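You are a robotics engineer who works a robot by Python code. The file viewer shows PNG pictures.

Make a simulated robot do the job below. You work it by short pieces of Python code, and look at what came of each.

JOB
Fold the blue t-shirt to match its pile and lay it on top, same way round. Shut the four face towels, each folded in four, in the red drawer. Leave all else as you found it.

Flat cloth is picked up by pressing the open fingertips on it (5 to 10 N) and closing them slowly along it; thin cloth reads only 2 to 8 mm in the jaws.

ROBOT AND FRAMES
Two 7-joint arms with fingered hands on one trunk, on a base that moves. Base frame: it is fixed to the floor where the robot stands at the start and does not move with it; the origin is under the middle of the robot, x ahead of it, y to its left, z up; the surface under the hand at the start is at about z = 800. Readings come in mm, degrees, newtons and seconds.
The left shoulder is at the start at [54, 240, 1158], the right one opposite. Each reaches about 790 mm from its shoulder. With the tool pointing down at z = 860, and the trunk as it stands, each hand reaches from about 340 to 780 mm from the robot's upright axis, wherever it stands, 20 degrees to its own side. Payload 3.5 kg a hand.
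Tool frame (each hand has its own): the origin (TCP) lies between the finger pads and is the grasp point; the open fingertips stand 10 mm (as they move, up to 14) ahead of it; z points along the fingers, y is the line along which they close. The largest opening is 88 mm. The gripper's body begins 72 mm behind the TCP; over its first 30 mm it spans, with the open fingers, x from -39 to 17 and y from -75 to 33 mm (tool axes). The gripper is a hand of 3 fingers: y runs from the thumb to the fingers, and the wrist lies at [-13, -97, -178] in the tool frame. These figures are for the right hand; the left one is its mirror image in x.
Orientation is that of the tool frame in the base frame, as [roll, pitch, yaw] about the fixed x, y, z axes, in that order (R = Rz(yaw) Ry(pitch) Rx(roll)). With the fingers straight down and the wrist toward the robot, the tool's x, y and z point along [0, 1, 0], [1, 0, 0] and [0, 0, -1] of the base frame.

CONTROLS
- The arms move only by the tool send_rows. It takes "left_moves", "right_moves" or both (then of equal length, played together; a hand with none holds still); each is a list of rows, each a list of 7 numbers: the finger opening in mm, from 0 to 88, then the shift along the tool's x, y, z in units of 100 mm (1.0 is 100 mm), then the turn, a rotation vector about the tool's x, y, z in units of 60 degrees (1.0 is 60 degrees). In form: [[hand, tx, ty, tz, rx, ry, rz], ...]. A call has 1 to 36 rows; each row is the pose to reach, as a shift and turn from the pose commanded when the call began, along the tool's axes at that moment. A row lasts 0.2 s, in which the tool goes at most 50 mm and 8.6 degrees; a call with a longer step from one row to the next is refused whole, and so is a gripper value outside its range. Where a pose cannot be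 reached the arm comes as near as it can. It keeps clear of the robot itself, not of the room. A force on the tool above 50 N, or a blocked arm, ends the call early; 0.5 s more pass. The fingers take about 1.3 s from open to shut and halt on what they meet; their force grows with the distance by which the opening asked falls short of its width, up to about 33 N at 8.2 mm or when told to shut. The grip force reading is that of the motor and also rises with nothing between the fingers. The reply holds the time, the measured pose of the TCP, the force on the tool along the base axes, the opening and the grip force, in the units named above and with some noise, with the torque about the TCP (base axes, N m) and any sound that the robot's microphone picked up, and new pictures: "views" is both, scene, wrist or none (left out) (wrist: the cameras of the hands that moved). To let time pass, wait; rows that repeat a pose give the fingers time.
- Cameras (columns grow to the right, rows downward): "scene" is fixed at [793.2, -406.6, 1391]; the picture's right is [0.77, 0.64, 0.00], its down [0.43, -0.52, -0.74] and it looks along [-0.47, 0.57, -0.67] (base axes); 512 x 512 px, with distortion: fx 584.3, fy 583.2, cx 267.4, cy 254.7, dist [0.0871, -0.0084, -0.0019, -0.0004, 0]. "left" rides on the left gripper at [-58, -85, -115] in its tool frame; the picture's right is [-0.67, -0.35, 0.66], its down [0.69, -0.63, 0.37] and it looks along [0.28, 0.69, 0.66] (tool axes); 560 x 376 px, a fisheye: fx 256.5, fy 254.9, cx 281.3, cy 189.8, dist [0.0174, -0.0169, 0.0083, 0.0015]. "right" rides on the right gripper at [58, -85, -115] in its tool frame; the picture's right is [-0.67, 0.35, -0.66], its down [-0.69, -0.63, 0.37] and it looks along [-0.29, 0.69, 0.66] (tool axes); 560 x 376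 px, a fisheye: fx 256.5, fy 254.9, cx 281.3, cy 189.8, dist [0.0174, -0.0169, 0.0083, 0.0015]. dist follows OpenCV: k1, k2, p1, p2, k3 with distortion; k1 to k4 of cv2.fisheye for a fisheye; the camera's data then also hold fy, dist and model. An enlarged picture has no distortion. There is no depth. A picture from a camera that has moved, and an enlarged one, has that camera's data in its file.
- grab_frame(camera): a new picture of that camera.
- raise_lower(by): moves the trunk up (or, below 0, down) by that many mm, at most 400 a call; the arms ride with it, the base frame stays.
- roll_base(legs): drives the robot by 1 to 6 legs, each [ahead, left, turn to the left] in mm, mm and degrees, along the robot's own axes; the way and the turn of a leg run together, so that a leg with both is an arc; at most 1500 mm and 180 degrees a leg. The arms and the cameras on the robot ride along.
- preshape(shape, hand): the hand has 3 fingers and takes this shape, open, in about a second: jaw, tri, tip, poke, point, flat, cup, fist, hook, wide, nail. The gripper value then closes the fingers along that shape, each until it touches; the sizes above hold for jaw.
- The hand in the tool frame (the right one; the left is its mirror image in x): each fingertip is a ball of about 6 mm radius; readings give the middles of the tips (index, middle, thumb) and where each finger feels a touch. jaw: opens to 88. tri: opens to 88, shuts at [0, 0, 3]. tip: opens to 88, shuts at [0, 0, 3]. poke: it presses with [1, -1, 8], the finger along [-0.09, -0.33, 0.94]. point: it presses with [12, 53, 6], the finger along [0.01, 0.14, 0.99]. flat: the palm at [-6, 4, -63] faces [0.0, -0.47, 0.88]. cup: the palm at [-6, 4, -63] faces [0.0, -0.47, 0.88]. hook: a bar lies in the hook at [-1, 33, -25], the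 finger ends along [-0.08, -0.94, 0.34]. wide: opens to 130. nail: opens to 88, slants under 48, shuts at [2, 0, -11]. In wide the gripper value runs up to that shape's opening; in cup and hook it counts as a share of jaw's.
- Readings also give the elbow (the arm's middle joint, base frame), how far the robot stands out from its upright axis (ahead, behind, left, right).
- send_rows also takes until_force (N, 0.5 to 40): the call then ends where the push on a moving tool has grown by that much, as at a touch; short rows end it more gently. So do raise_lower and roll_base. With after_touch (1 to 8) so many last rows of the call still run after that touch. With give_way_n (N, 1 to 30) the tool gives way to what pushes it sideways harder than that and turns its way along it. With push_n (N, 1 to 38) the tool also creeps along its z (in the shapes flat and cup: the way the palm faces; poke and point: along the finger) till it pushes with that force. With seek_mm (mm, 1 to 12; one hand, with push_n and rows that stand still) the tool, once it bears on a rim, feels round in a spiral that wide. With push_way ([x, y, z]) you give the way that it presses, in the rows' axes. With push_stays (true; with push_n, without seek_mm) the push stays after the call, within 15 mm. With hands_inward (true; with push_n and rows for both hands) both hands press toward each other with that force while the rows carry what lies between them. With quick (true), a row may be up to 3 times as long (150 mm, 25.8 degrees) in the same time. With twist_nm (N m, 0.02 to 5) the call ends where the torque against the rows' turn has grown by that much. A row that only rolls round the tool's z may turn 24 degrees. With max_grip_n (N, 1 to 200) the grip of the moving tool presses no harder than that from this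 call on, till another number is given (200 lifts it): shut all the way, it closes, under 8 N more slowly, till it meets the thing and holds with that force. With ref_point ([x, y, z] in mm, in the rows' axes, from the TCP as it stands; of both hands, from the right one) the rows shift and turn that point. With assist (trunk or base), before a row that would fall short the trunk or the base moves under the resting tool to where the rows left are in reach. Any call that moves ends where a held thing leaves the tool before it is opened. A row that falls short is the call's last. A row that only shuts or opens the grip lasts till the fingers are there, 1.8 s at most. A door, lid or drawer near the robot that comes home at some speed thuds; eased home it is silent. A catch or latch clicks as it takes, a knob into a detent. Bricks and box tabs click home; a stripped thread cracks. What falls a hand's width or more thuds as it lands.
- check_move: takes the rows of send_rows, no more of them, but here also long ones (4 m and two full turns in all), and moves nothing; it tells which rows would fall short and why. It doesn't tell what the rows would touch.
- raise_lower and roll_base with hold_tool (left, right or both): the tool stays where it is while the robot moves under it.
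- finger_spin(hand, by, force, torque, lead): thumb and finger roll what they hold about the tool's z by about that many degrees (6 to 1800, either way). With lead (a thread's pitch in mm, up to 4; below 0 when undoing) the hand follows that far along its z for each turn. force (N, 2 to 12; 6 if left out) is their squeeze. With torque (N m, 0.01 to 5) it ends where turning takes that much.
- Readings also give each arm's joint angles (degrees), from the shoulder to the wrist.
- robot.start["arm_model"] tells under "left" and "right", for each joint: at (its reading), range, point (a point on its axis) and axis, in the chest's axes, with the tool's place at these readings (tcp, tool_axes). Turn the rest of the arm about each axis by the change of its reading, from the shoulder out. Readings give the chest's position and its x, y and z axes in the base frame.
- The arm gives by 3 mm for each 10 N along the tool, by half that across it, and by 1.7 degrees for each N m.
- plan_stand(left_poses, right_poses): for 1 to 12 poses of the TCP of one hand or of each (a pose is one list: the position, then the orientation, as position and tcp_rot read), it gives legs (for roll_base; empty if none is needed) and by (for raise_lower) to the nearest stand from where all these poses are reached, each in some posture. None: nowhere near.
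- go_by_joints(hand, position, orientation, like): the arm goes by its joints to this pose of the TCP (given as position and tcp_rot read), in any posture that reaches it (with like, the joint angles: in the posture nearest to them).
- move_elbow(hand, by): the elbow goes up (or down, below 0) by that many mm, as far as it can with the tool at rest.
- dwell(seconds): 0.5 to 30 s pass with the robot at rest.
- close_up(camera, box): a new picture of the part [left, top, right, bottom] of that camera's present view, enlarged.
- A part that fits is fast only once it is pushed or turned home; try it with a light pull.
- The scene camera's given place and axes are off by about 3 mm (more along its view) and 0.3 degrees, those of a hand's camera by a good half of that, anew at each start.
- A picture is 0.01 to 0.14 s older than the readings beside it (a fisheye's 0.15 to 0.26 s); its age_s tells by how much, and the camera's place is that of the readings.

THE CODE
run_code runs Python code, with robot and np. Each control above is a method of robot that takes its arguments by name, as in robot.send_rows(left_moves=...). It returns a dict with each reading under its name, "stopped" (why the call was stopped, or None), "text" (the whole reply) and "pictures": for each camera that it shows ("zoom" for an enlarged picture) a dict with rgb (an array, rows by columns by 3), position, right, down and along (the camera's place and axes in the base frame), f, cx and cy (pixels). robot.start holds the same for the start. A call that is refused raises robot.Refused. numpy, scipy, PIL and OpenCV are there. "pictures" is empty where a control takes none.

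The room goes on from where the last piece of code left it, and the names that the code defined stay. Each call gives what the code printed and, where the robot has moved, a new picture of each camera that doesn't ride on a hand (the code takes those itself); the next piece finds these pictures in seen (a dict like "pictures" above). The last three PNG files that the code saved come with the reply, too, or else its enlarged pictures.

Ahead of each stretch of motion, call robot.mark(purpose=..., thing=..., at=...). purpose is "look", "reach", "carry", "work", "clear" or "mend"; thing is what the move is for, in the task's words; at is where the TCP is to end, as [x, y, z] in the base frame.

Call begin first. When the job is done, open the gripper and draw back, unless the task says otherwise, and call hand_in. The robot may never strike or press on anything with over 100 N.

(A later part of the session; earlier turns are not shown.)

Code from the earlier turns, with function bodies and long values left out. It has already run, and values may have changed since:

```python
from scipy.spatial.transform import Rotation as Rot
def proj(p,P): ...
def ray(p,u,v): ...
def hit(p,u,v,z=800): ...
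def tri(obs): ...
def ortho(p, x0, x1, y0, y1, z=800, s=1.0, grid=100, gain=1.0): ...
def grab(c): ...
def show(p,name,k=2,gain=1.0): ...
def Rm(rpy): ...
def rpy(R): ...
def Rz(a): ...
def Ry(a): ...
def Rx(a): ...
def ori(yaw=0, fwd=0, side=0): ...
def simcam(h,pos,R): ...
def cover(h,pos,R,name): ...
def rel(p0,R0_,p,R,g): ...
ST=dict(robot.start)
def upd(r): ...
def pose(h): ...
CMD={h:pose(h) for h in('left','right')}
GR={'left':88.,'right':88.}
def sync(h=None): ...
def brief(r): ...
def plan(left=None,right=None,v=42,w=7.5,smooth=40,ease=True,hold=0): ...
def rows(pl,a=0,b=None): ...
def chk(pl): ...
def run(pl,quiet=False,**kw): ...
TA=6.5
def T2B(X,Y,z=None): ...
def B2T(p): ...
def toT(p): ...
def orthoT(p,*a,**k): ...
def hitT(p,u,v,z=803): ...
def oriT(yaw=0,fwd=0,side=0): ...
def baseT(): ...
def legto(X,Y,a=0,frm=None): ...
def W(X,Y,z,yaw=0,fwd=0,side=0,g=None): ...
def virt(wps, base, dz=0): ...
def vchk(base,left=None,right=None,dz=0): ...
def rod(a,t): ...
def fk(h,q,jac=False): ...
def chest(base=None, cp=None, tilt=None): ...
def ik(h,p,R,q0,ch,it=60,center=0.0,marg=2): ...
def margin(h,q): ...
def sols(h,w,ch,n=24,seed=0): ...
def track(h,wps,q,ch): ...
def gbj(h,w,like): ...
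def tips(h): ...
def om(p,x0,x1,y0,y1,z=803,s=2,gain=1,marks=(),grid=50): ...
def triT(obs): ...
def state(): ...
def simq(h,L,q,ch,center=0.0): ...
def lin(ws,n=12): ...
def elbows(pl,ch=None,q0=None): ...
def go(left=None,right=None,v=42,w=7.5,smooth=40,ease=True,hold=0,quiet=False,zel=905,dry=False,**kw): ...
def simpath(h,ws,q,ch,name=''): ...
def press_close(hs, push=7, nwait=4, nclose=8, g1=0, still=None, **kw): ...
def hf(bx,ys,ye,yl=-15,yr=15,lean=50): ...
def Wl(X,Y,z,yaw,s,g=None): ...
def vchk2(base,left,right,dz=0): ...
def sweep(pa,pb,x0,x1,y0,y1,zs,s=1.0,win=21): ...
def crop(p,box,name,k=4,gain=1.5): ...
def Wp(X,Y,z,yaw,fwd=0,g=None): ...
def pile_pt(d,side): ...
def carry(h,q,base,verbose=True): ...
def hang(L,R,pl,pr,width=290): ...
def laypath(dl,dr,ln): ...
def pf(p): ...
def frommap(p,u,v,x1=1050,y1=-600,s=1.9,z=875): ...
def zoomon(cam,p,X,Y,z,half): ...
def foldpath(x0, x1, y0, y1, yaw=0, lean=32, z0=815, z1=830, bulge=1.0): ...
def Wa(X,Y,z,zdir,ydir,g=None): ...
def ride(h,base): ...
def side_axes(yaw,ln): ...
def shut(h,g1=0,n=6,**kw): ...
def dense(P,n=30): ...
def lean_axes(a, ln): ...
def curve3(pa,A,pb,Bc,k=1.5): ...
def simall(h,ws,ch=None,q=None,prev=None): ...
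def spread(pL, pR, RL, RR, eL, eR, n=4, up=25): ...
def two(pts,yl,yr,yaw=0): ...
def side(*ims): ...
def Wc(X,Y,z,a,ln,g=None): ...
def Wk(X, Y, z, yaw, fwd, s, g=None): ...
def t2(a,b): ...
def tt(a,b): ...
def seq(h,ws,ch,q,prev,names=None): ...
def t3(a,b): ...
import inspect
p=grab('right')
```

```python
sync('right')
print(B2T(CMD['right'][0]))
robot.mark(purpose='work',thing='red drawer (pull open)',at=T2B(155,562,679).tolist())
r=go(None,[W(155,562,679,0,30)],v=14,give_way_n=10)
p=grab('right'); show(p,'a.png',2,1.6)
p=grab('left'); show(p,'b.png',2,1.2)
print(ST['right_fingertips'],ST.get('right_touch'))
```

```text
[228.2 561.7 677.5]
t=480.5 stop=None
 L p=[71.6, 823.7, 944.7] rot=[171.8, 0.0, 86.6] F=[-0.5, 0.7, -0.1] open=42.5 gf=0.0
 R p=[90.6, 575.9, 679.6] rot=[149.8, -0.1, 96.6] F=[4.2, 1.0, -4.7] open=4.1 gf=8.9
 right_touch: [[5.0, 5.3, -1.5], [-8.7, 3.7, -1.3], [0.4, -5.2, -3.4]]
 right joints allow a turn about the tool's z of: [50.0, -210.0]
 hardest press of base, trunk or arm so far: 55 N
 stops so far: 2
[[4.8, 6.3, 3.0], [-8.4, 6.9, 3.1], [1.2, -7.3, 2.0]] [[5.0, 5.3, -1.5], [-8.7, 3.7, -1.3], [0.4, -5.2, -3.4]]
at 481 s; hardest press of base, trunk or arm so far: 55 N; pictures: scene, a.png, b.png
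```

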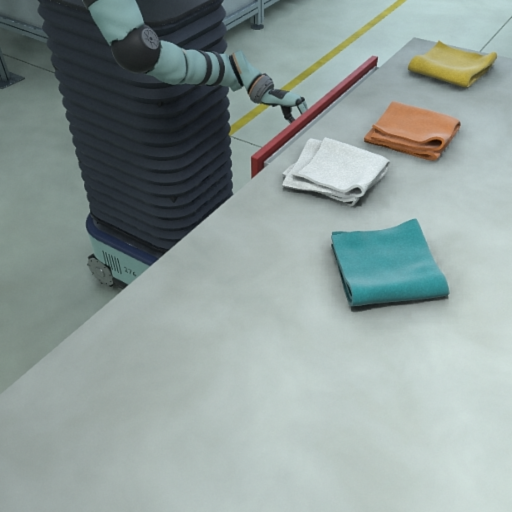

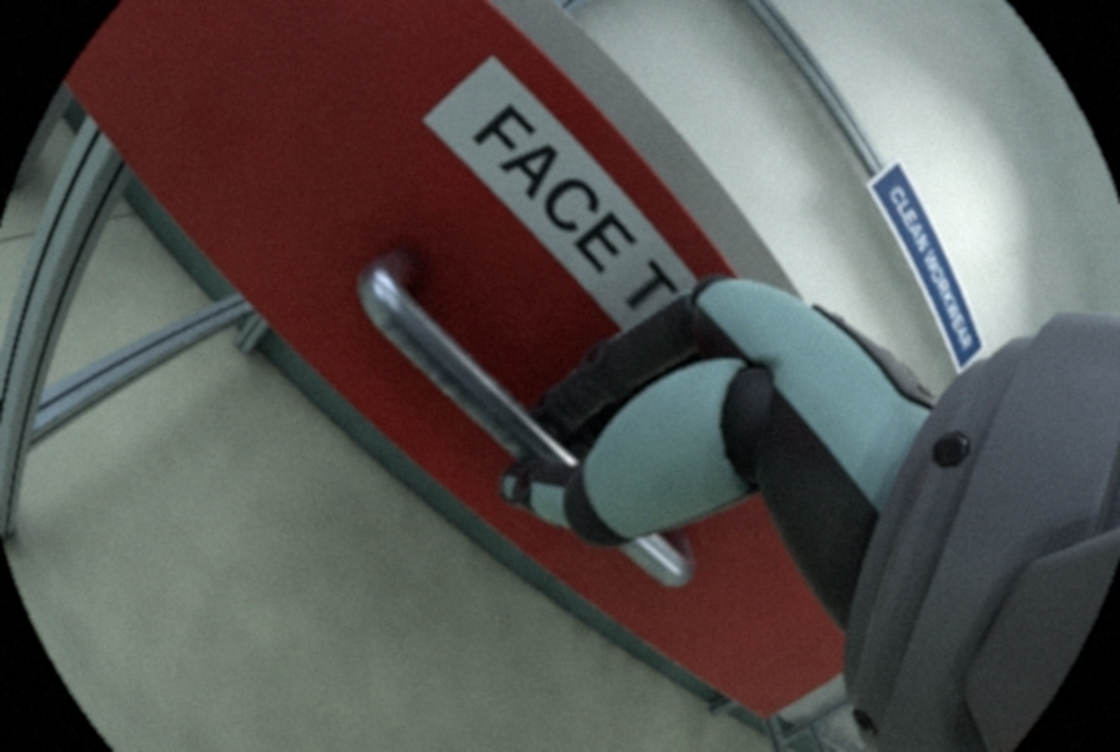

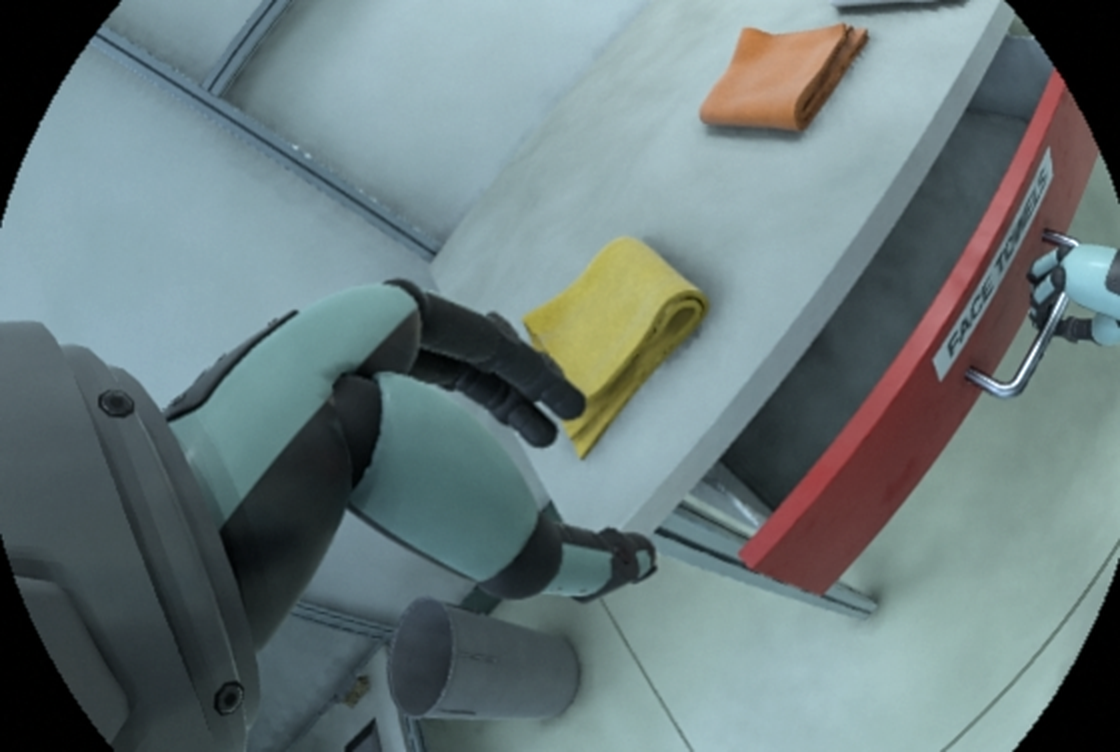

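```python
b=baseT(); print(b)
robot.mark(purpose='work',thing='red drawer (pull open)',at=T2B(-100,562,679).tolist())
r=upd(robot.roll_base(legs=[legto(b[0]-255,b[1],b[2])],until_force=12)); brief(r); sync(); state()
p=grab('right'); show(p,'a.png',2,1.6)
p=grab('left'); show(p,'b.png',2,1.2); pL=p
print(ST['right_fingertips'],ST.get('right_touch'))
```

```text
[-301.4  550.9   -0.3]
t=486.4 stop=None
 L p=[-190.8, 794.3, 944.6] rot=[171.8, 0.0, 86.6] F=[-0.1, 0.6, -1.1] open=42.5 gf=0.0
 R p=[-171.9, 546.9, 679.6] rot=[149.8, -0.1, 96.7] F=[0.1, -0.5, -4.5] open=4.8 gf=11.1
 right_touch: [[4.2, 5.3, -3.1], [-9.1, 3.8, -1.3], [1.1, -5.5, -2.6]]
 hardest press of base, trunk or arm so far: 55 N
 stops so far: 2
base [-560.1  552.2   -0.2] chest local [   6.7   -0.1 1167.9] tilt 7.0 travel [-244.0, 210.0] out [520.0, 250.0, 590.0, 320.0]
  left T [-99.7 810.8 944.6] elbow [-379.9 1064.9 1199. ] [64.3, 88.7, -71.7, 132.5, 52.7, -58.6, 89.5]
  right T [-108.9  562.8  679.6] elbow [-338.5  297.2  916. ] [40.7, 12.2, -85.0, 75.5, -9.5, -88.5, 133.9]
[[3.9, 5.9, 3.2], [-8.8, 5.9, 3.0], [1.2, -7.3, 2.0]] [[4.2, 5.3, -3.1], [-9.1, 3.8, -1.3], [1.1, -5.5, -2.6]]
at 486 s; hardest press of base, trunk or arm so far: 55 N; pictures: scene, a.png, b.png
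```

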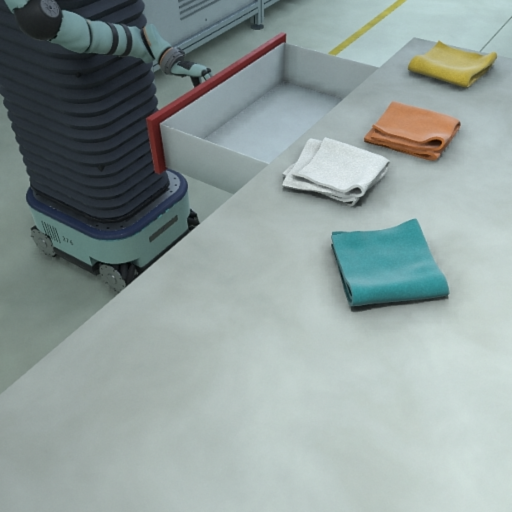

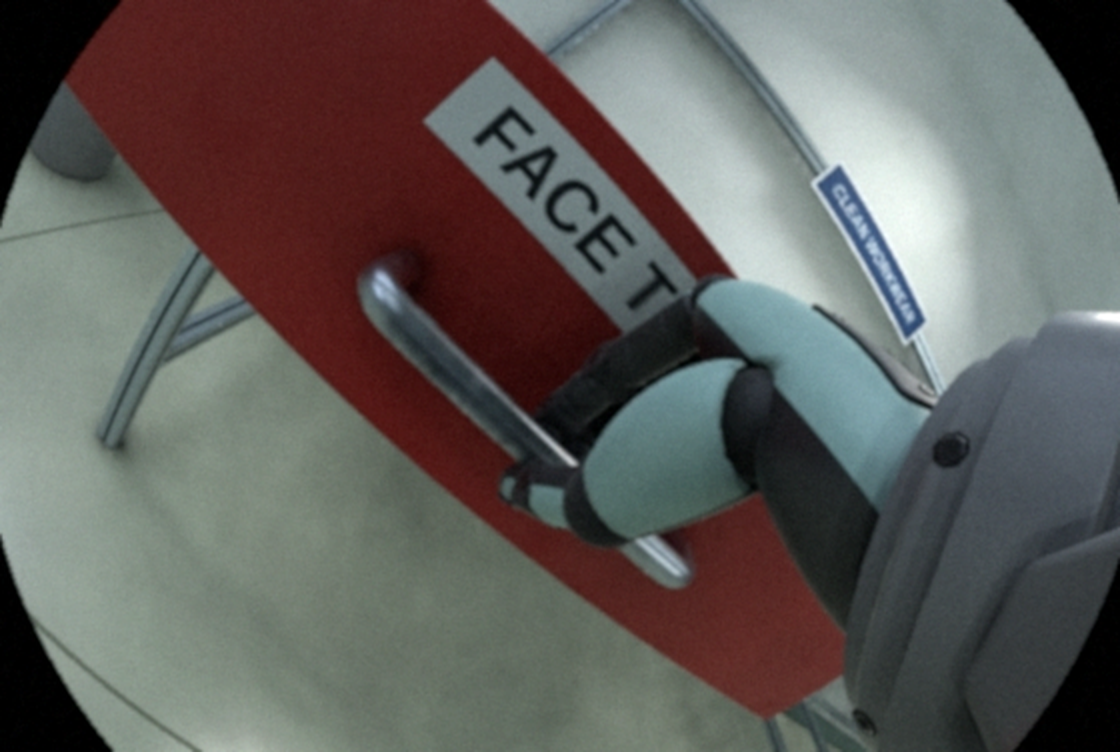

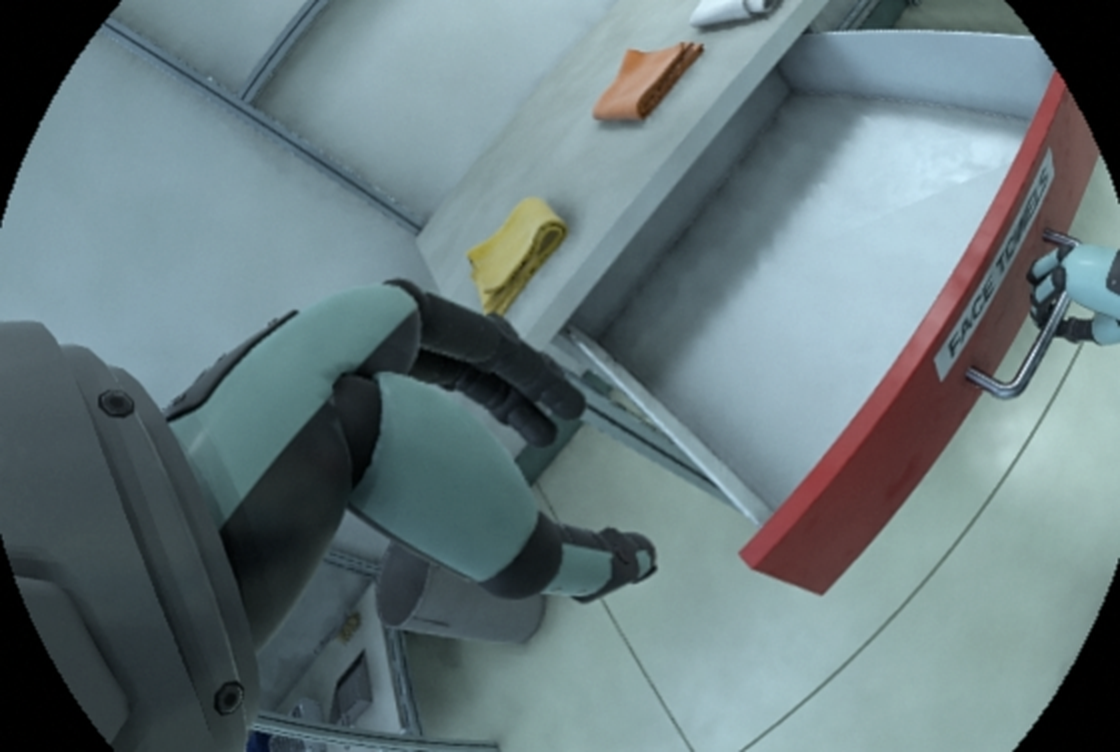

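```python
pS=grab('scene')
from PIL import Image
im=Image.fromarray(pS['rgb']).crop((130,20,400,220)).resize((1080,800),Image.LANCZOS); im.save('a.png')
im=Image.fromarray(pL['rgb']).crop((260,0,560,300)).resize((1200,1200),Image.LANCZOS); im.save('b.png')
```

```text
at 486 s; hardest press of base, trunk or arm so far: 55 N; pictures: a.png, b.png
```

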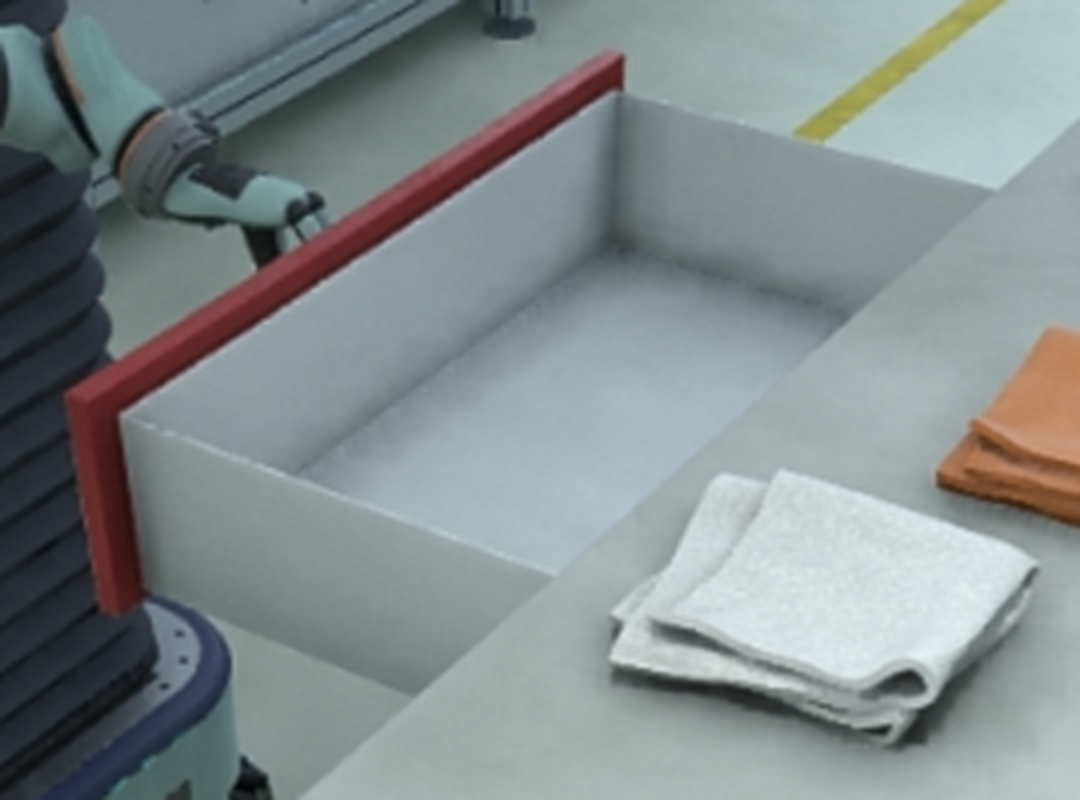

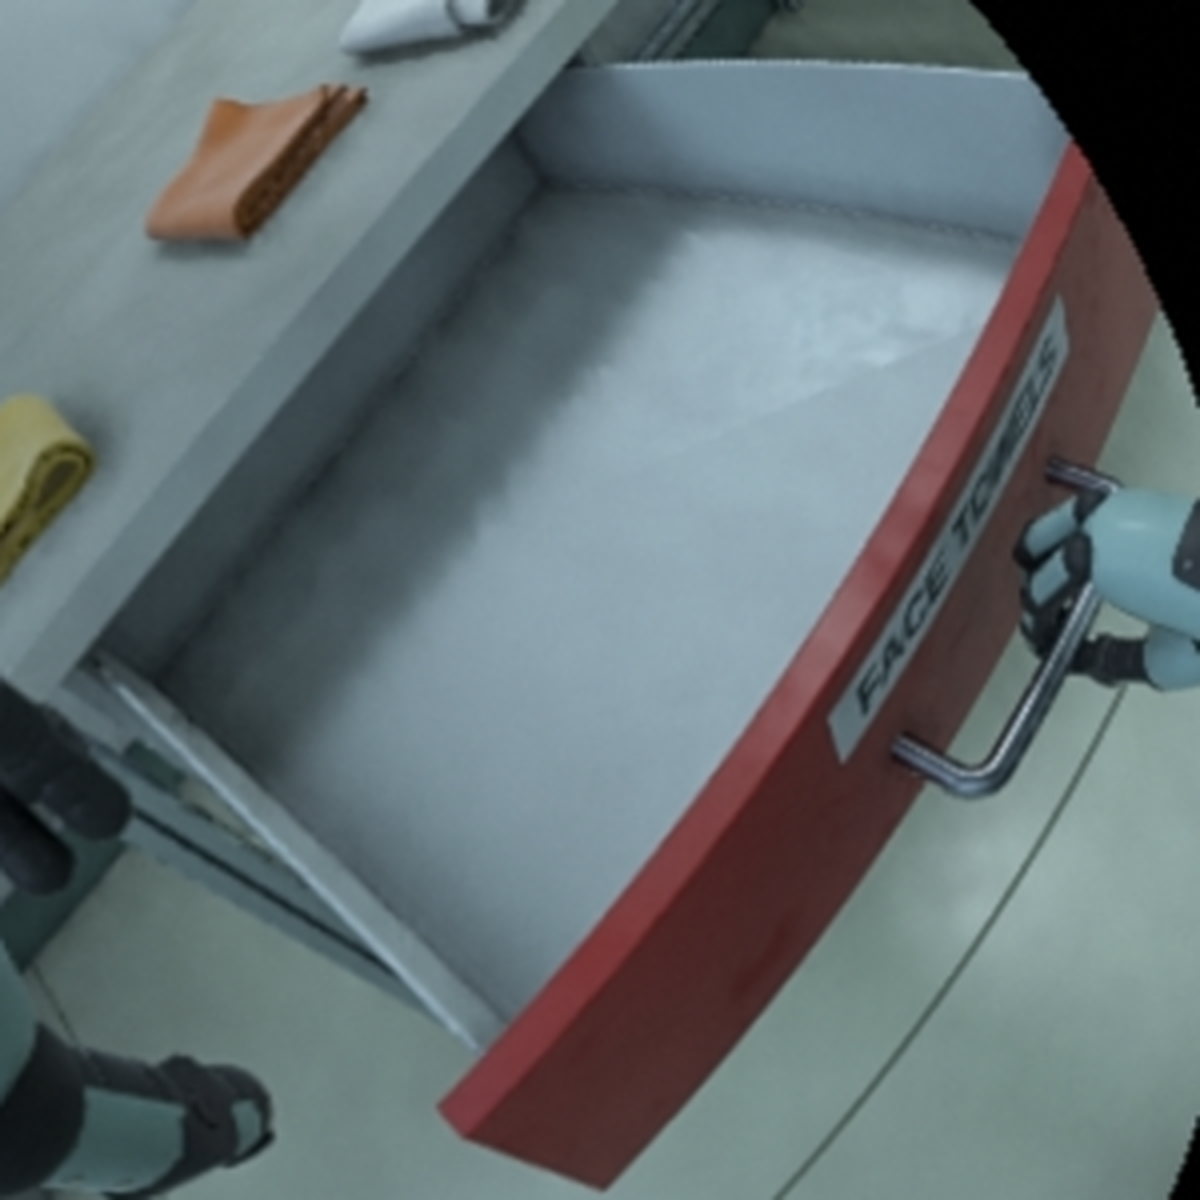

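```python
S=lambda u,v:(130+(u+.5)/4-.5,20+(v+.5)/4-.5)
Lc=lambda u,v:(260+(u+.5)/4-.5,(v+.5)/4-.5)
print('panel top-left inner',triT([(pS,*S(622,57)),(pL,*Lc(440,1108))]))
print('panel top-left outer',triT([(pS,*S(610,50)),(pL,*Lc(463,1138))]))
print('box top-left',triT([(pS,*S(620,90)),(pL,*Lc(484,1056))]))
for z in (635,645,655):
    print(z,'floor FL corner (scene)',hitT(pS,*S(612,248),z),'left wall foot',hitT(pS,*S(845,315),z),'front foot',hitT(pS,*S(298,474),z))
    print('   left cam: back right',hitT(pL,*Lc(542,180),z),'back left',hitT(pL,*Lc(160,675),z),'right foot',hitT(pL,*Lc(1015,242),z),hitT(pL,*Lc(800,203),z))
for z in (745,750,755):
    print(z,'right wall top',hitT(pS,*S(122,415),z),hitT(pS,*S(552,574),z),hitT(pL,*Lc(570,68),z),hitT(pL,*Lc(1020,73),z),'left wall top',hitT(pS,*S(620,90),z),hitT(pS,*S(995,188),z),hitT(pL,*Lc(484,1056),z),hitT(pL,*Lc(100,662),z))
```

```text
panel top-left inner (array([-62.9, 827.2, 770. ]), [0.2, 0.2])
panel top-left outer (array([-74.8, 828.8, 770.7]), [1.2, 1.2])
box top-left (array([-53.8, 809.2, 756.3]), [0.6, 0.6])
635 floor FL corner (scene) [-69.5 829.7 635. ] left wall foot [113.8 831.7 635. ] front foot [-71.2 471.  635. ]
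   left cam: back right [410.3 294.5 635. ] back left [393.  798.3 635. ] right foot [ 17.8 299.4 635. ] [169. 297. 635.]
645 floor FL corner (scene) [-58.8 812.2 645. ] left wall foot [122.2 814.1 645. ] front foot [-60.5 458.2 645. ]
   left cam: back right [395.2 306.1 645. ] back left [378.4 797.6 645. ] right foot [ 12.3 310.9 645. ] [159.8 308.5 645. ]
655 floor FL corner (scene) [-48.1 794.7 655. ] left wall foot [130.5 796.6 655. ] front foot [-49.7 445.4 655. ]
   left cam: back right [380.2 317.6 655. ] back left [363.8 796.9 655. ] right foot [  6.8 322.3 655. ] [150.6 320.  655. ]
745 right wall top [-68.1 325.8 745. ] [208.7 325.3 745. ] [302.6 299.5 745. ] [ -7.9 297.3 745. ] left wall top [-67.8 833.2 745. ] [206.9 833.1 745. ] [-48.3 810.3 745. ] [287.4 807.9 745. ]
750 right wall top [-61.8 319.5 750. ] [212.8 318.9 750. ] [294.2 307.3 750. ] [-11.3 305.1 750. ] left wall top [-61.6 823.  750. ] [211.  822.9 750. ] [-51.  809.7 750. ] [279.2 807.3 750. ]
755 right wall top [-55.6 313.1 755. ] [217.  312.6 755. ] [285.7 315.1 755. ] [-14.6 313.  755. ] left wall top [-55.3 812.7 755. ] [215.1 812.6 755. ] [-53.6 809.  755. ] [271.  806.7 755. ]
at 486 s; hardest press of base, trunk or arm so far: 55 N; pictures: none, as the robot has not moved
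```

```python
def Wf(Xf,Yf,zf,yaw,fwd,g):
    # pose given by where the two fingertips' middle is
    p_,R_,_=W(Xf,Yf,zf,yaw,fwd); return (p_-R_@np.array([0,g/2+6,3.]),R_,g)
B=(-338,665,0)
ch=chest(B)
rel=[W(-140,563,733,0,30,g=28),W(-110,500,830,0,20,g=40),W(70,365,890,0,8,g=56)]
qR=simall('right',rel)
qL=simall('left',[W(-30,740,920,-6,8,g=50),W(50,665,890,-6,8,g=56)])
```

```text
[-140.  563.  733.] right {'zmin': None, 'last': array([-347.,  274.,  912.]), 'err': 0, 'marg': 36, 'wrist': 794, 'q': array([ 38.,  16., -81.,  92.,  -5., -99., 128.])}
[-110.  500.  830.] right {'zmin': None, 'last': array([-323.,  207.,  949.]), 'err': 0, 'marg': 28, 'wrist': 860, 'q': array([  41.,   30.,  -65.,  116.,   20., -105.,  113.])}
[ 70. 365. 890.] right {'zmin': None, 'last': array([-261.,  158., 1070.]), 'err': 0, 'marg': 30, 'wrist': 979, 'q': array([ 62.,  47., -56.,  87.,  53., -71.,  78.])}
[-30. 740. 920.] left {'zmin': None, 'last': array([-290., 1008., 1145.]), 'err': 0, 'marg': 14, 'wrist': 1083, 'q': array([ 69.,  66., -73., 116.,  55., -71.,  96.])}
[ 50. 665. 890.] left {'zmin': None, 'last': array([-231.,  920., 1112.]), 'err': 0, 'marg': 32, 'wrist': 1053, 'q': array([ 74.,  45., -75.,  90.,  54., -68.,  90.])}
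at 486 s; hardest press of base, trunk or arm so far: 55 N; pictures: none, as the robot has not moved
```

```python
def rideP(w_,base):
    x,y,a=ST['robot x, y, heading']; Rr=Rz(base[2]+TA-a)
    return (Rr@(w_[0]-[x,y,0])+T2B(base[0],base[1],0),Rr@w_[1],None)
pr=rideP(W(70,365,890,0,8),B); pl_=rideP(W(50,665,890,-6,8),B)
print('right')
q,pv=seq('right',[Wf(407,478,860,0,6,56),Wf(407,478,820,0,6,56),Wf(300,470,820,0,6,56),Wf(262,465,820,0,45,56),W(200,455,880,0,30),W(220,450,760,0,25),W(150,450,678,0,20),W(120,450,760,0,10),W(180,400,860,0,8),Wf(368,278,860,0,4,80),Wf(368,278,820,0,4,80),Wf(262,278,820,0,45,80),W(200,300,900,0,30),W(200,680,900,0,30),W(220,680,790,0,25),W(150,680,705,0,20)],ch,qR,pr)
print('left')
q,pv=seq('left',[Wf(372,775,860,-6,6,56),Wf(372,775,820,-6,6,56),Wf(300,740,820,0,6,56),Wf(262,700,820,0,45,56),W(200,690,880,0,30),W(220,680,760,0,25),W(150,680,678,0,20),W(120,680,760,0,10),W(120,900,900,0,8)],ch,qL,pl_)
om(pS,200,700,-50,900,z=815,s=1.3).save('a.png')
```

```text
right
[373. 478. 859.] err 0 marg 49 elbow [  -1.  349. 1074.] zmin 1070.0 q [ 70.  32. -58.  51.  57. -55.  57.]
[373. 478. 819.] err 0 marg 42 elbow [  -2.  367. 1059.] zmin 1059.0 q [ 68.  28. -60.  44.  54. -48.  54.]
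[266. 470. 819.] err 0 marg 50 elbow [ -58.  267. 1038.] zmin 1038.0 q [ 55.  46. -58.  86.  45. -66.  80.]
[236. 465. 798.] err 0 marg 49 elbow [-154.  262.  947.] zmin 947.0 q [ 29.  40. -53.  91. -34. -56. 117.]
[200. 455. 880.] err 0 marg 28 elbow [-145.  213. 1002.] zmin 953.0 q [ 33.  53. -47. 116.  11. -71.  96.]
[220. 450. 760.] err 0 marg 30 elbow [-139.  247.  969.] zmin 969.0 q [ 33.  44. -54.  93.  -2. -55.  98.]
[150. 450. 678.] err 0 marg 51 elbow [-181.  253.  940.] zmin 940.0 q [ 24.  42. -57.  91. -11. -53. 103.]
[120. 450. 760.] err 0 marg 31 elbow [-171.  212.  984.] zmin 946.0 q [ 27.  52. -54. 113.  21. -71.  94.]
[180. 400. 860.] err 0 marg 30 elbow [-138.  182. 1062.] zmin 993.0 q [ 40.  65. -48. 113.  46. -70.  84.]
[322. 278. 860.] err 0 marg 36 elbow [ -67.  228. 1085.] zmin 1067.0 q [ 58.  56. -53.  61.  76. -48.  33.]
[322. 278. 820.] err 0 marg 53 elbow [ -63.  241. 1066.] zmin 1066.0 q [ 56.  52. -53.  55.  74. -42.  29.]
[227. 278. 790.] err 0 marg 54 elbow [-248.  273.  906.] zmin 906.0 q [  9.  31.  -3.  82. -24.  -2.  56.]
[200. 300. 900.] err 0 marg 33 elbow [-231.  162. 1026.] zmin 919.0 q [ 13.  64. -19. 111.  21. -43.  70.]
[200. 680. 900.] err 0 marg 26 elbow [-115.  435.  915.] zmin 911.0 q [ 38.   6. -44.  99.  -2. -90.  83.]
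[220. 680. 790.] err 0 marg 30 elbow [-111.  435.  918.] zmin 915.0 q [ 39.   7. -49.  79.  -7. -74.  90.]
[150. 680. 705.] err 0 marg 29 elbow [-156.  431.  892.] zmin 892.0 q [ 30.   6. -55.  77. -13. -72.  97.]
left
[338. 779. 859.] err 0 marg 56 elbow [   9.  977. 1100.] zmin 1100.0 q [ 76.  34. -76.  63.  59. -54.  72.]
[338. 779. 819.] err 0 marg 53 elbow [   5.  964. 1079.] zmin 1079.0 q [ 74.  30. -77.  57.  55. -48.  71.]
[266. 740. 819.] err 0 marg 54 elbow [  -4.  981. 1065.] zmin 1065.0 q [ 70.  33. -76.  79.  48. -71.  98.]
[236. 700. 798.] err 0 marg 37 elbow [-51. 956. 977.] zmin 977.0 q [ 55.  23. -83.  80. -10. -86. 135.]
[200. 690. 880.] err 0 marg 40 elbow [ -38.  982. 1003.] zmin 981.0 q [ 57.  29. -70. 104.  19. -99. 117.]
[220. 680. 760.] err 0 marg 43 elbow [-43. 942. 983.] zmin 983.0 q [ 56.  21. -79.  79.  10. -79. 121.]
[150. 680. 678.] err 0 marg 40 elbow [-79. 936. 945.] zmin 945.0 q [ 48.  17. -84.  76.   5. -79. 126.]
[120. 680. 760.] err 0 marg 42 elbow [-70. 970. 961.] zmin 947.0 q [ 49.  24. -74.  99.  28. -97. 117.]
[120. 900. 900.] err 0 marg 13 elbow [-134. 1162. 1111.] zmin 970.0 q [ 48.  73. -58. 131.  49. -81. 102.]
at 486 s; hardest press of base, trunk or arm so far: 55 N; pictures: a.png
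```

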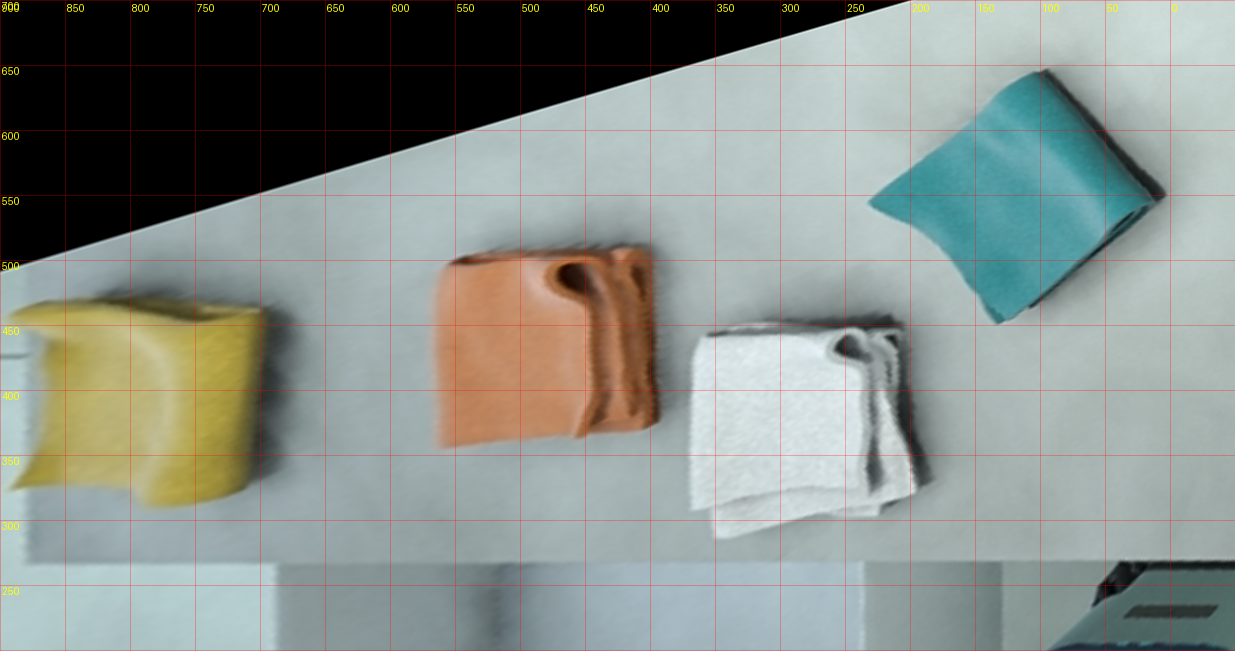

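```python
robot.mark(purpose='clear',thing='red drawer handle',at=T2B(70,365,895).tolist())
r=upd(robot.send_rows(right_moves=[[26,0,0,0,0,0,0]])); GR['right']=26; sync()
print(ST['right_opening'] if 'right_opening' in ST else '', B2T(CMD['right'][0]))
r=go([W(-90,790,940,-9,8,g=46),W(-50,750,925,-6,8,g=50),W(50,665,895,-6,8,g=56)],
     [W(-140,563,735,0,30,g=26),W(-120,510,830,0,20,g=40),W(70,365,895,0,8,g=56)],smooth=30)
state()
```

```text
27.6 [-109.4  563.   679.9]
Traceback (most recent call last):
  File "code206", line 4, in <module>
    r=go([W(-90,790,940,-9,8,g=46),W(-50,750,925,-6,8,g=50),W(50,665,895,-6,8,g=56)],
  File "code26", line 12, in go
    t=chk(pl); E=elbows(pl)
  File "code4", line 65, in chk
    r=robot.check_move(**rows(p2)); t='\n'.join(l for l in r['text'].split('\n') if 'fingertips at the last' not in l)
                         ~~~~^^^^
  File "code4", line 61, in rows
    return {h+'_moves':[rel(CMD[h][0],CMD[h][1],*x) for x in L[a:b]] for h,L in pl.items()}
                        ~~~^^^^^^^^^^^^^^^^^^^^^^^^
TypeError: 'list' object is not callable
at 488 s; hardest press of base, trunk or arm so far: 55 N; pictures: scene
```

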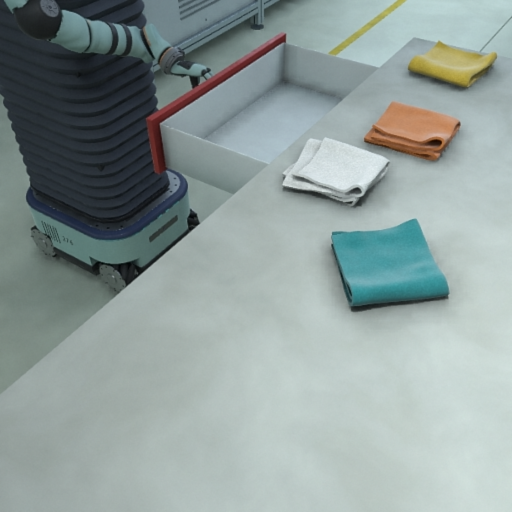

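```python
import linecache
src=''.join(linecache.getlines('code4')); i=src.find('def rel'); print(src[i:i+500])
names=set()
for k,v in list(globals().items()):
    if inspect.isfunction(v): names|=set(v.__code__.co_names)
print([n for n in ('S','Lc','B','ch','pr','pl_','pv','q','b','f','im','z','p','r','pS','pL','qR','qL','i','src','k','v','names') if n in names])
```

```text
['pr', 'pv', 'k']
at 488 s; hardest press of base, trunk or arm so far: 55 N; pictures: none, as the robot has not moved
```

```python
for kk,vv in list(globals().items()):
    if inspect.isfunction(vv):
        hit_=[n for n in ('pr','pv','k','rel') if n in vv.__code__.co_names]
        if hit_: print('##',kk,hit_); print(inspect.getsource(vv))
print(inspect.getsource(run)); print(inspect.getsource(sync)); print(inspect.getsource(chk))
try:
    L_=inspect.findsource(rows)[0]; print(''.join(L_[20:62]))
except Exception as e: print(e)
```

```text
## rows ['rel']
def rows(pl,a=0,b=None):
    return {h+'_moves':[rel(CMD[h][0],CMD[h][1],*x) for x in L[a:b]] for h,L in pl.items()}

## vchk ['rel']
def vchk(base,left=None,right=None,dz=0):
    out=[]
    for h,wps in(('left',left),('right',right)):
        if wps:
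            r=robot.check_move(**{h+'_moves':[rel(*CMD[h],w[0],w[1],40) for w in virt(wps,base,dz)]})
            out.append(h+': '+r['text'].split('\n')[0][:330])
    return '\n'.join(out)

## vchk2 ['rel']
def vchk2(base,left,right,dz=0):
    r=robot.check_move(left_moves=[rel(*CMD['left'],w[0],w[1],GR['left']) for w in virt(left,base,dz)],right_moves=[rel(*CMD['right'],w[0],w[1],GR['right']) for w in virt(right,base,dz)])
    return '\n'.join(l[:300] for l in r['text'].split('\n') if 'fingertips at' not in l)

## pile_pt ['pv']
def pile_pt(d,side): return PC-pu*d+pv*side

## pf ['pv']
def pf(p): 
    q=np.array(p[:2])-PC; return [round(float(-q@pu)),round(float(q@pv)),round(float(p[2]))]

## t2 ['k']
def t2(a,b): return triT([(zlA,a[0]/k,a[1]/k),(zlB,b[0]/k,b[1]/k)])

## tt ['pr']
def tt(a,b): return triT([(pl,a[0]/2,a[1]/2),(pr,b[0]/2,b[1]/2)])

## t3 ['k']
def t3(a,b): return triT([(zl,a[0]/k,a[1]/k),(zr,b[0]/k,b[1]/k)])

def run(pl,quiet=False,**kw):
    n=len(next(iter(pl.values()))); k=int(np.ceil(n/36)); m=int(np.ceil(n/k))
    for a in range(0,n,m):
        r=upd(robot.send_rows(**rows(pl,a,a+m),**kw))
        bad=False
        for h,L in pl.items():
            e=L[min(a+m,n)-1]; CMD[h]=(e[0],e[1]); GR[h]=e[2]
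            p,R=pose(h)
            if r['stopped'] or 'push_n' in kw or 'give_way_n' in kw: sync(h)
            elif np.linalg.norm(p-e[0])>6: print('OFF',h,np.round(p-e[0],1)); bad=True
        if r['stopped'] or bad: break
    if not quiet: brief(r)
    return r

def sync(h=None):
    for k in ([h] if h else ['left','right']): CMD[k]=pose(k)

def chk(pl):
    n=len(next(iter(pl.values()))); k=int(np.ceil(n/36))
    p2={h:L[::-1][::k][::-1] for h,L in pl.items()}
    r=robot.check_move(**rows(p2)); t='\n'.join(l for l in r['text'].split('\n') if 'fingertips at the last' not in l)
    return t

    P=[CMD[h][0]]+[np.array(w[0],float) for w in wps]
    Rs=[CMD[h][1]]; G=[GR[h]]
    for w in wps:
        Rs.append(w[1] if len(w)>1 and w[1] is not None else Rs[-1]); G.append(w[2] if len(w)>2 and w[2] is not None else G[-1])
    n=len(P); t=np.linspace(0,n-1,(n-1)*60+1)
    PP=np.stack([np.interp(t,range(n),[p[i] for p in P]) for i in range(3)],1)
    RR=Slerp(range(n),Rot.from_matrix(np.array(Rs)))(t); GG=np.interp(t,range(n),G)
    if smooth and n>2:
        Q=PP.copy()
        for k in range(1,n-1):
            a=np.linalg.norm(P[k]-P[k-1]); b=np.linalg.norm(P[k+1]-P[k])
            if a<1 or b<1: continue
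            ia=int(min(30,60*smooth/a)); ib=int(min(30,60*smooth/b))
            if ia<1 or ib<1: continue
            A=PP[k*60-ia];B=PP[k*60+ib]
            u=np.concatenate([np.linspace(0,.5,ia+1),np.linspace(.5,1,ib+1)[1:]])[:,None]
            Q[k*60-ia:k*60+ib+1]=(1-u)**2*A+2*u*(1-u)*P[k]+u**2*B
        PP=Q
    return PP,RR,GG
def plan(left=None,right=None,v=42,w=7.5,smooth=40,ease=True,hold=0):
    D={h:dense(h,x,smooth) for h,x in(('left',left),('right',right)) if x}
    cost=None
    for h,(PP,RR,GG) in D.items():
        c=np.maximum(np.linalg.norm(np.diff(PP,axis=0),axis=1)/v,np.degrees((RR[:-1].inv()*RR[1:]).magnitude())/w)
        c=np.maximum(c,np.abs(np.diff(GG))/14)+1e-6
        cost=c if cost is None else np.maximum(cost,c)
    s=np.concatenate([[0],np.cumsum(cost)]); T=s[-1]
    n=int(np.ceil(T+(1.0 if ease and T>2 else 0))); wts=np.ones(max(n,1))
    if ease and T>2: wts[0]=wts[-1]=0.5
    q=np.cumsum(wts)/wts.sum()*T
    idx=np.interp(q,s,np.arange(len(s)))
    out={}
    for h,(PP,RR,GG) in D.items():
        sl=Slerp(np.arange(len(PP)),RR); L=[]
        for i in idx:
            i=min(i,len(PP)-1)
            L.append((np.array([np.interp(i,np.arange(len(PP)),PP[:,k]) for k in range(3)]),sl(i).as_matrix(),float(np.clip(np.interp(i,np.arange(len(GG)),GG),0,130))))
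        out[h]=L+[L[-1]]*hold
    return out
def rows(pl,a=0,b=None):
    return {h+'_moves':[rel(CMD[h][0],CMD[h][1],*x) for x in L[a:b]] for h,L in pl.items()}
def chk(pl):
at 488 s; hardest press of base, trunk or arm so far: 55 N; pictures: none, as the robot has not moved
```

```python
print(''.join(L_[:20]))
def rel(p0,R0,p,R,g):
    t=R0.T@(np.asarray(p,float)-p0)/100; rv=np.degrees(Rot.from_matrix(R0.T@R).as_rotvec())/60
    return [float(g)]+[float(x) for x in t]+[float(x) for x in rv]
print(rel(*CMD['right'],*W(-140,563,735,0,30,g=26)))
LW=[W(-90,790,940,-9,8,g=46),W(-50,750,925,-6,8,g=50),W(50,665,895,-6,8,g=56)]
RW=[W(-140,563,735,0,30,g=26),W(-120,510,830,0,20,g=40),W(70,365,895,0,8,g=56)]
pp=go(LW,RW,smooth=30,dry=True)
print([np.round(B2T(x[0])).tolist() for x in pp['right']])
print(robot.check_move(**rows(pp))['text'])
```

```text
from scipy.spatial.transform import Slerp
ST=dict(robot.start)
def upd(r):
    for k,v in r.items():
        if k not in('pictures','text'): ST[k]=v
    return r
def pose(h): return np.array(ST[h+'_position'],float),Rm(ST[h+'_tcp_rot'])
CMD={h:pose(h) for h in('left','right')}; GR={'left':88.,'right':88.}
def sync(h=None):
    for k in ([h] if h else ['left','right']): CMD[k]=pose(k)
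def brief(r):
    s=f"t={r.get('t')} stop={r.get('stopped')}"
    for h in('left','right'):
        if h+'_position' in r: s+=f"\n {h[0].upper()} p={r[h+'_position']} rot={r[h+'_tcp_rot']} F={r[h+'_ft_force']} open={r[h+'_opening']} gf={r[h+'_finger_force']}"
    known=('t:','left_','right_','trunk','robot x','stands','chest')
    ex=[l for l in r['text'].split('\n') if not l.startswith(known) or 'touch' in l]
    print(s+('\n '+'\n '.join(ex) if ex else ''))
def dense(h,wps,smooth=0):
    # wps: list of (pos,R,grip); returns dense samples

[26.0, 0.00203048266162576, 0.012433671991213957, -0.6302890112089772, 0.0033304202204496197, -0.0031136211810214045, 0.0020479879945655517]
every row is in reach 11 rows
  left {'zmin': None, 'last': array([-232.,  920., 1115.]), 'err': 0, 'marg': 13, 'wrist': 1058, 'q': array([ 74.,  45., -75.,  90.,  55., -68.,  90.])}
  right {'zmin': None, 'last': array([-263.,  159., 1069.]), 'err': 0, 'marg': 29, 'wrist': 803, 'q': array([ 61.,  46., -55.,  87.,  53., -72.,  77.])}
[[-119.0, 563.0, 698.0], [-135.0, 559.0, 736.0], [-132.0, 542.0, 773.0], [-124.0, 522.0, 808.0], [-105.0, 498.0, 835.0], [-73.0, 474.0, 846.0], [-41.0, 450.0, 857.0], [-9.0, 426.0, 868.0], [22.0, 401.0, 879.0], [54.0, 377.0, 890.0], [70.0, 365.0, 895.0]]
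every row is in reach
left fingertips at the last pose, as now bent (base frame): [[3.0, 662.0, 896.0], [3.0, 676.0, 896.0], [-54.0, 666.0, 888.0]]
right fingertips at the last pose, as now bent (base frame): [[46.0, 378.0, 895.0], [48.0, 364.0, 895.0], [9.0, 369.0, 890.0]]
at 488 s; hardest press of base, trunk or arm so far: 55 N; pictures: scene
```

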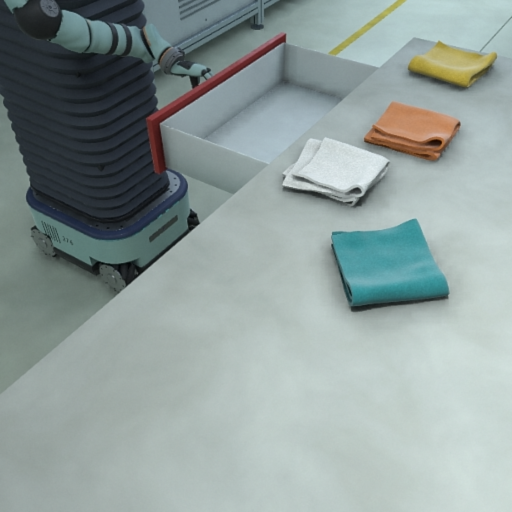

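```python
robot.mark(purpose='clear',thing='red drawer handle',at=T2B(70,365,895).tolist())
r=go(LW,RW,smooth=30)
robot.mark(purpose='reach',thing='yellow and orange face towels',at=T2B(288,478,895).tolist())
r=upd(robot.roll_base(legs=[legto(-343,665,0)])); brief(r); sync(); state()
pL=grab('left'); pR=grab('right'); show(pL,'a.png',2,1.1); show(pR,'b.png',2,1.6)
```

```text
t=491.3 stop=None
 L p=[-25.3, 666.3, 895.4] rot=[172.1, -0.2, 90.6] F=[0.3, -0.3, -0.2] open=56.4 gf=0.0
 R p=[27.3, 370.6, 895.4] rot=[172.0, 0.0, 96.6] F=[-1.1, -0.7, -0.3] open=53.5 gf=0.1
 left joints allow a turn about the tool's z of: [30.0, -80.0]
 right joints allow a turn about the tool's z of: [110.0, -100.0]
 hardest press of base, trunk or arm so far: 55 N
 stops so far: 2
t=493.7 stop=None
 L p=[174.7, 808.4, 895.5] rot=[172.1, -0.2, 91.0] F=[-0.3, -0.5, 0.4] open=56.4 gf=0.0
 R p=[229.9, 513.0, 895.3] rot=[172.0, 0.0, 97.0] F=[-0.1, 0.0, -1.2] open=53.5 gf=0.1
 hardest press of base, trunk or arm so far: 55 N
 stops so far: 2
base [-344.6  665.5    0.4] chest local [   7.2   -1.5 1167.7] tilt 7.0 travel [-244.0, 210.0] out [690.0, 250.0, 440.0, 470.0]
  left T [265.1 783.4 895.5] elbow [ -19.6 1037.9 1115. ] [74.1, 46.2, -73.8, 91.9, 55.0, -69.3, 90.0]
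  right T [286.5 483.7 895.3] elbow [ -45.6  270.9 1067. ] [60.8, 46.6, -53.9, 88.7, 53.3, -73.9, 78.3]
at 494 s; hardest press of base, trunk or arm so far: 55 N; pictures: scene, a.png, b.png
```

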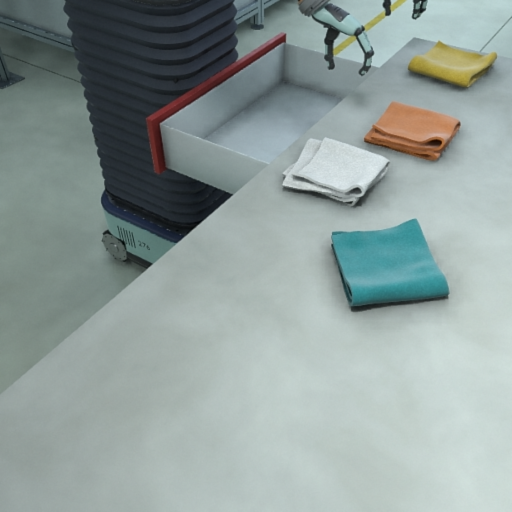

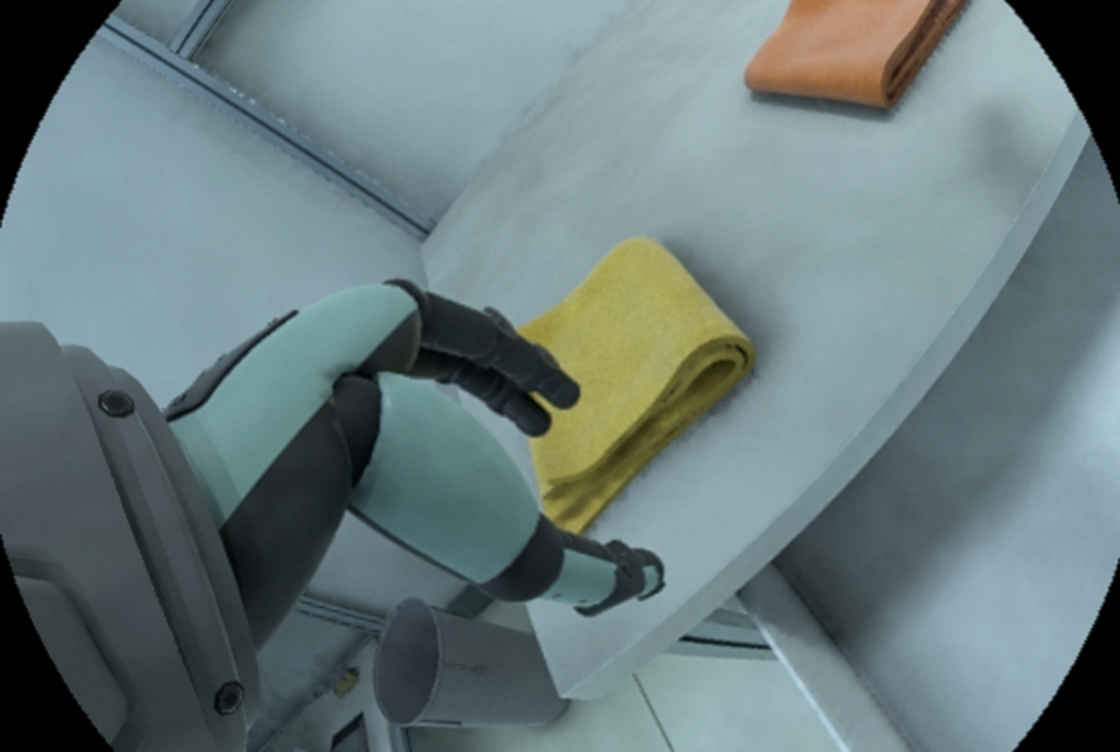

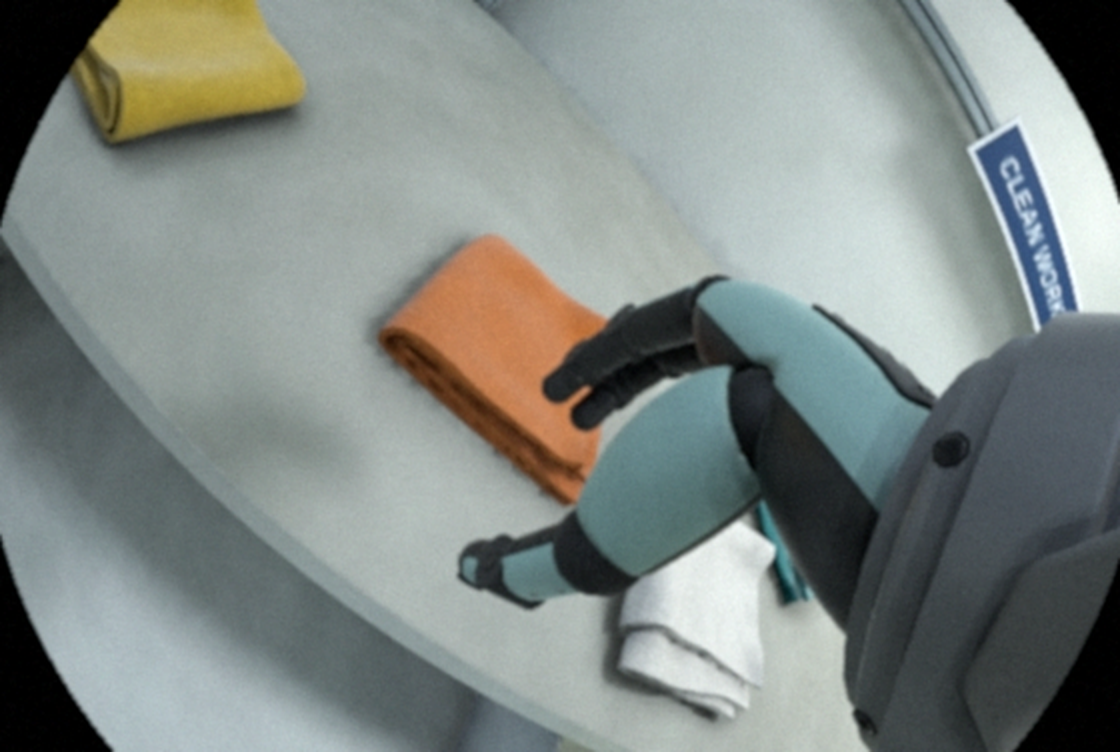

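```python
side(om(pL,240,540,640,900,z=803,s=2.2,gain=1.2),om(pR,240,540,350,610,z=803,s=2.2,gain=1.6)).save('a.png')
side(om(pL,240,540,640,900,z=825,s=2.2,gain=1.2),om(pR,240,540,350,610,z=825,s=2.2,gain=1.6)).save('b.png')
```

```text
at 494 s; hardest press of base, trunk or arm so far: 55 N; pictures: a.png, b.png
```

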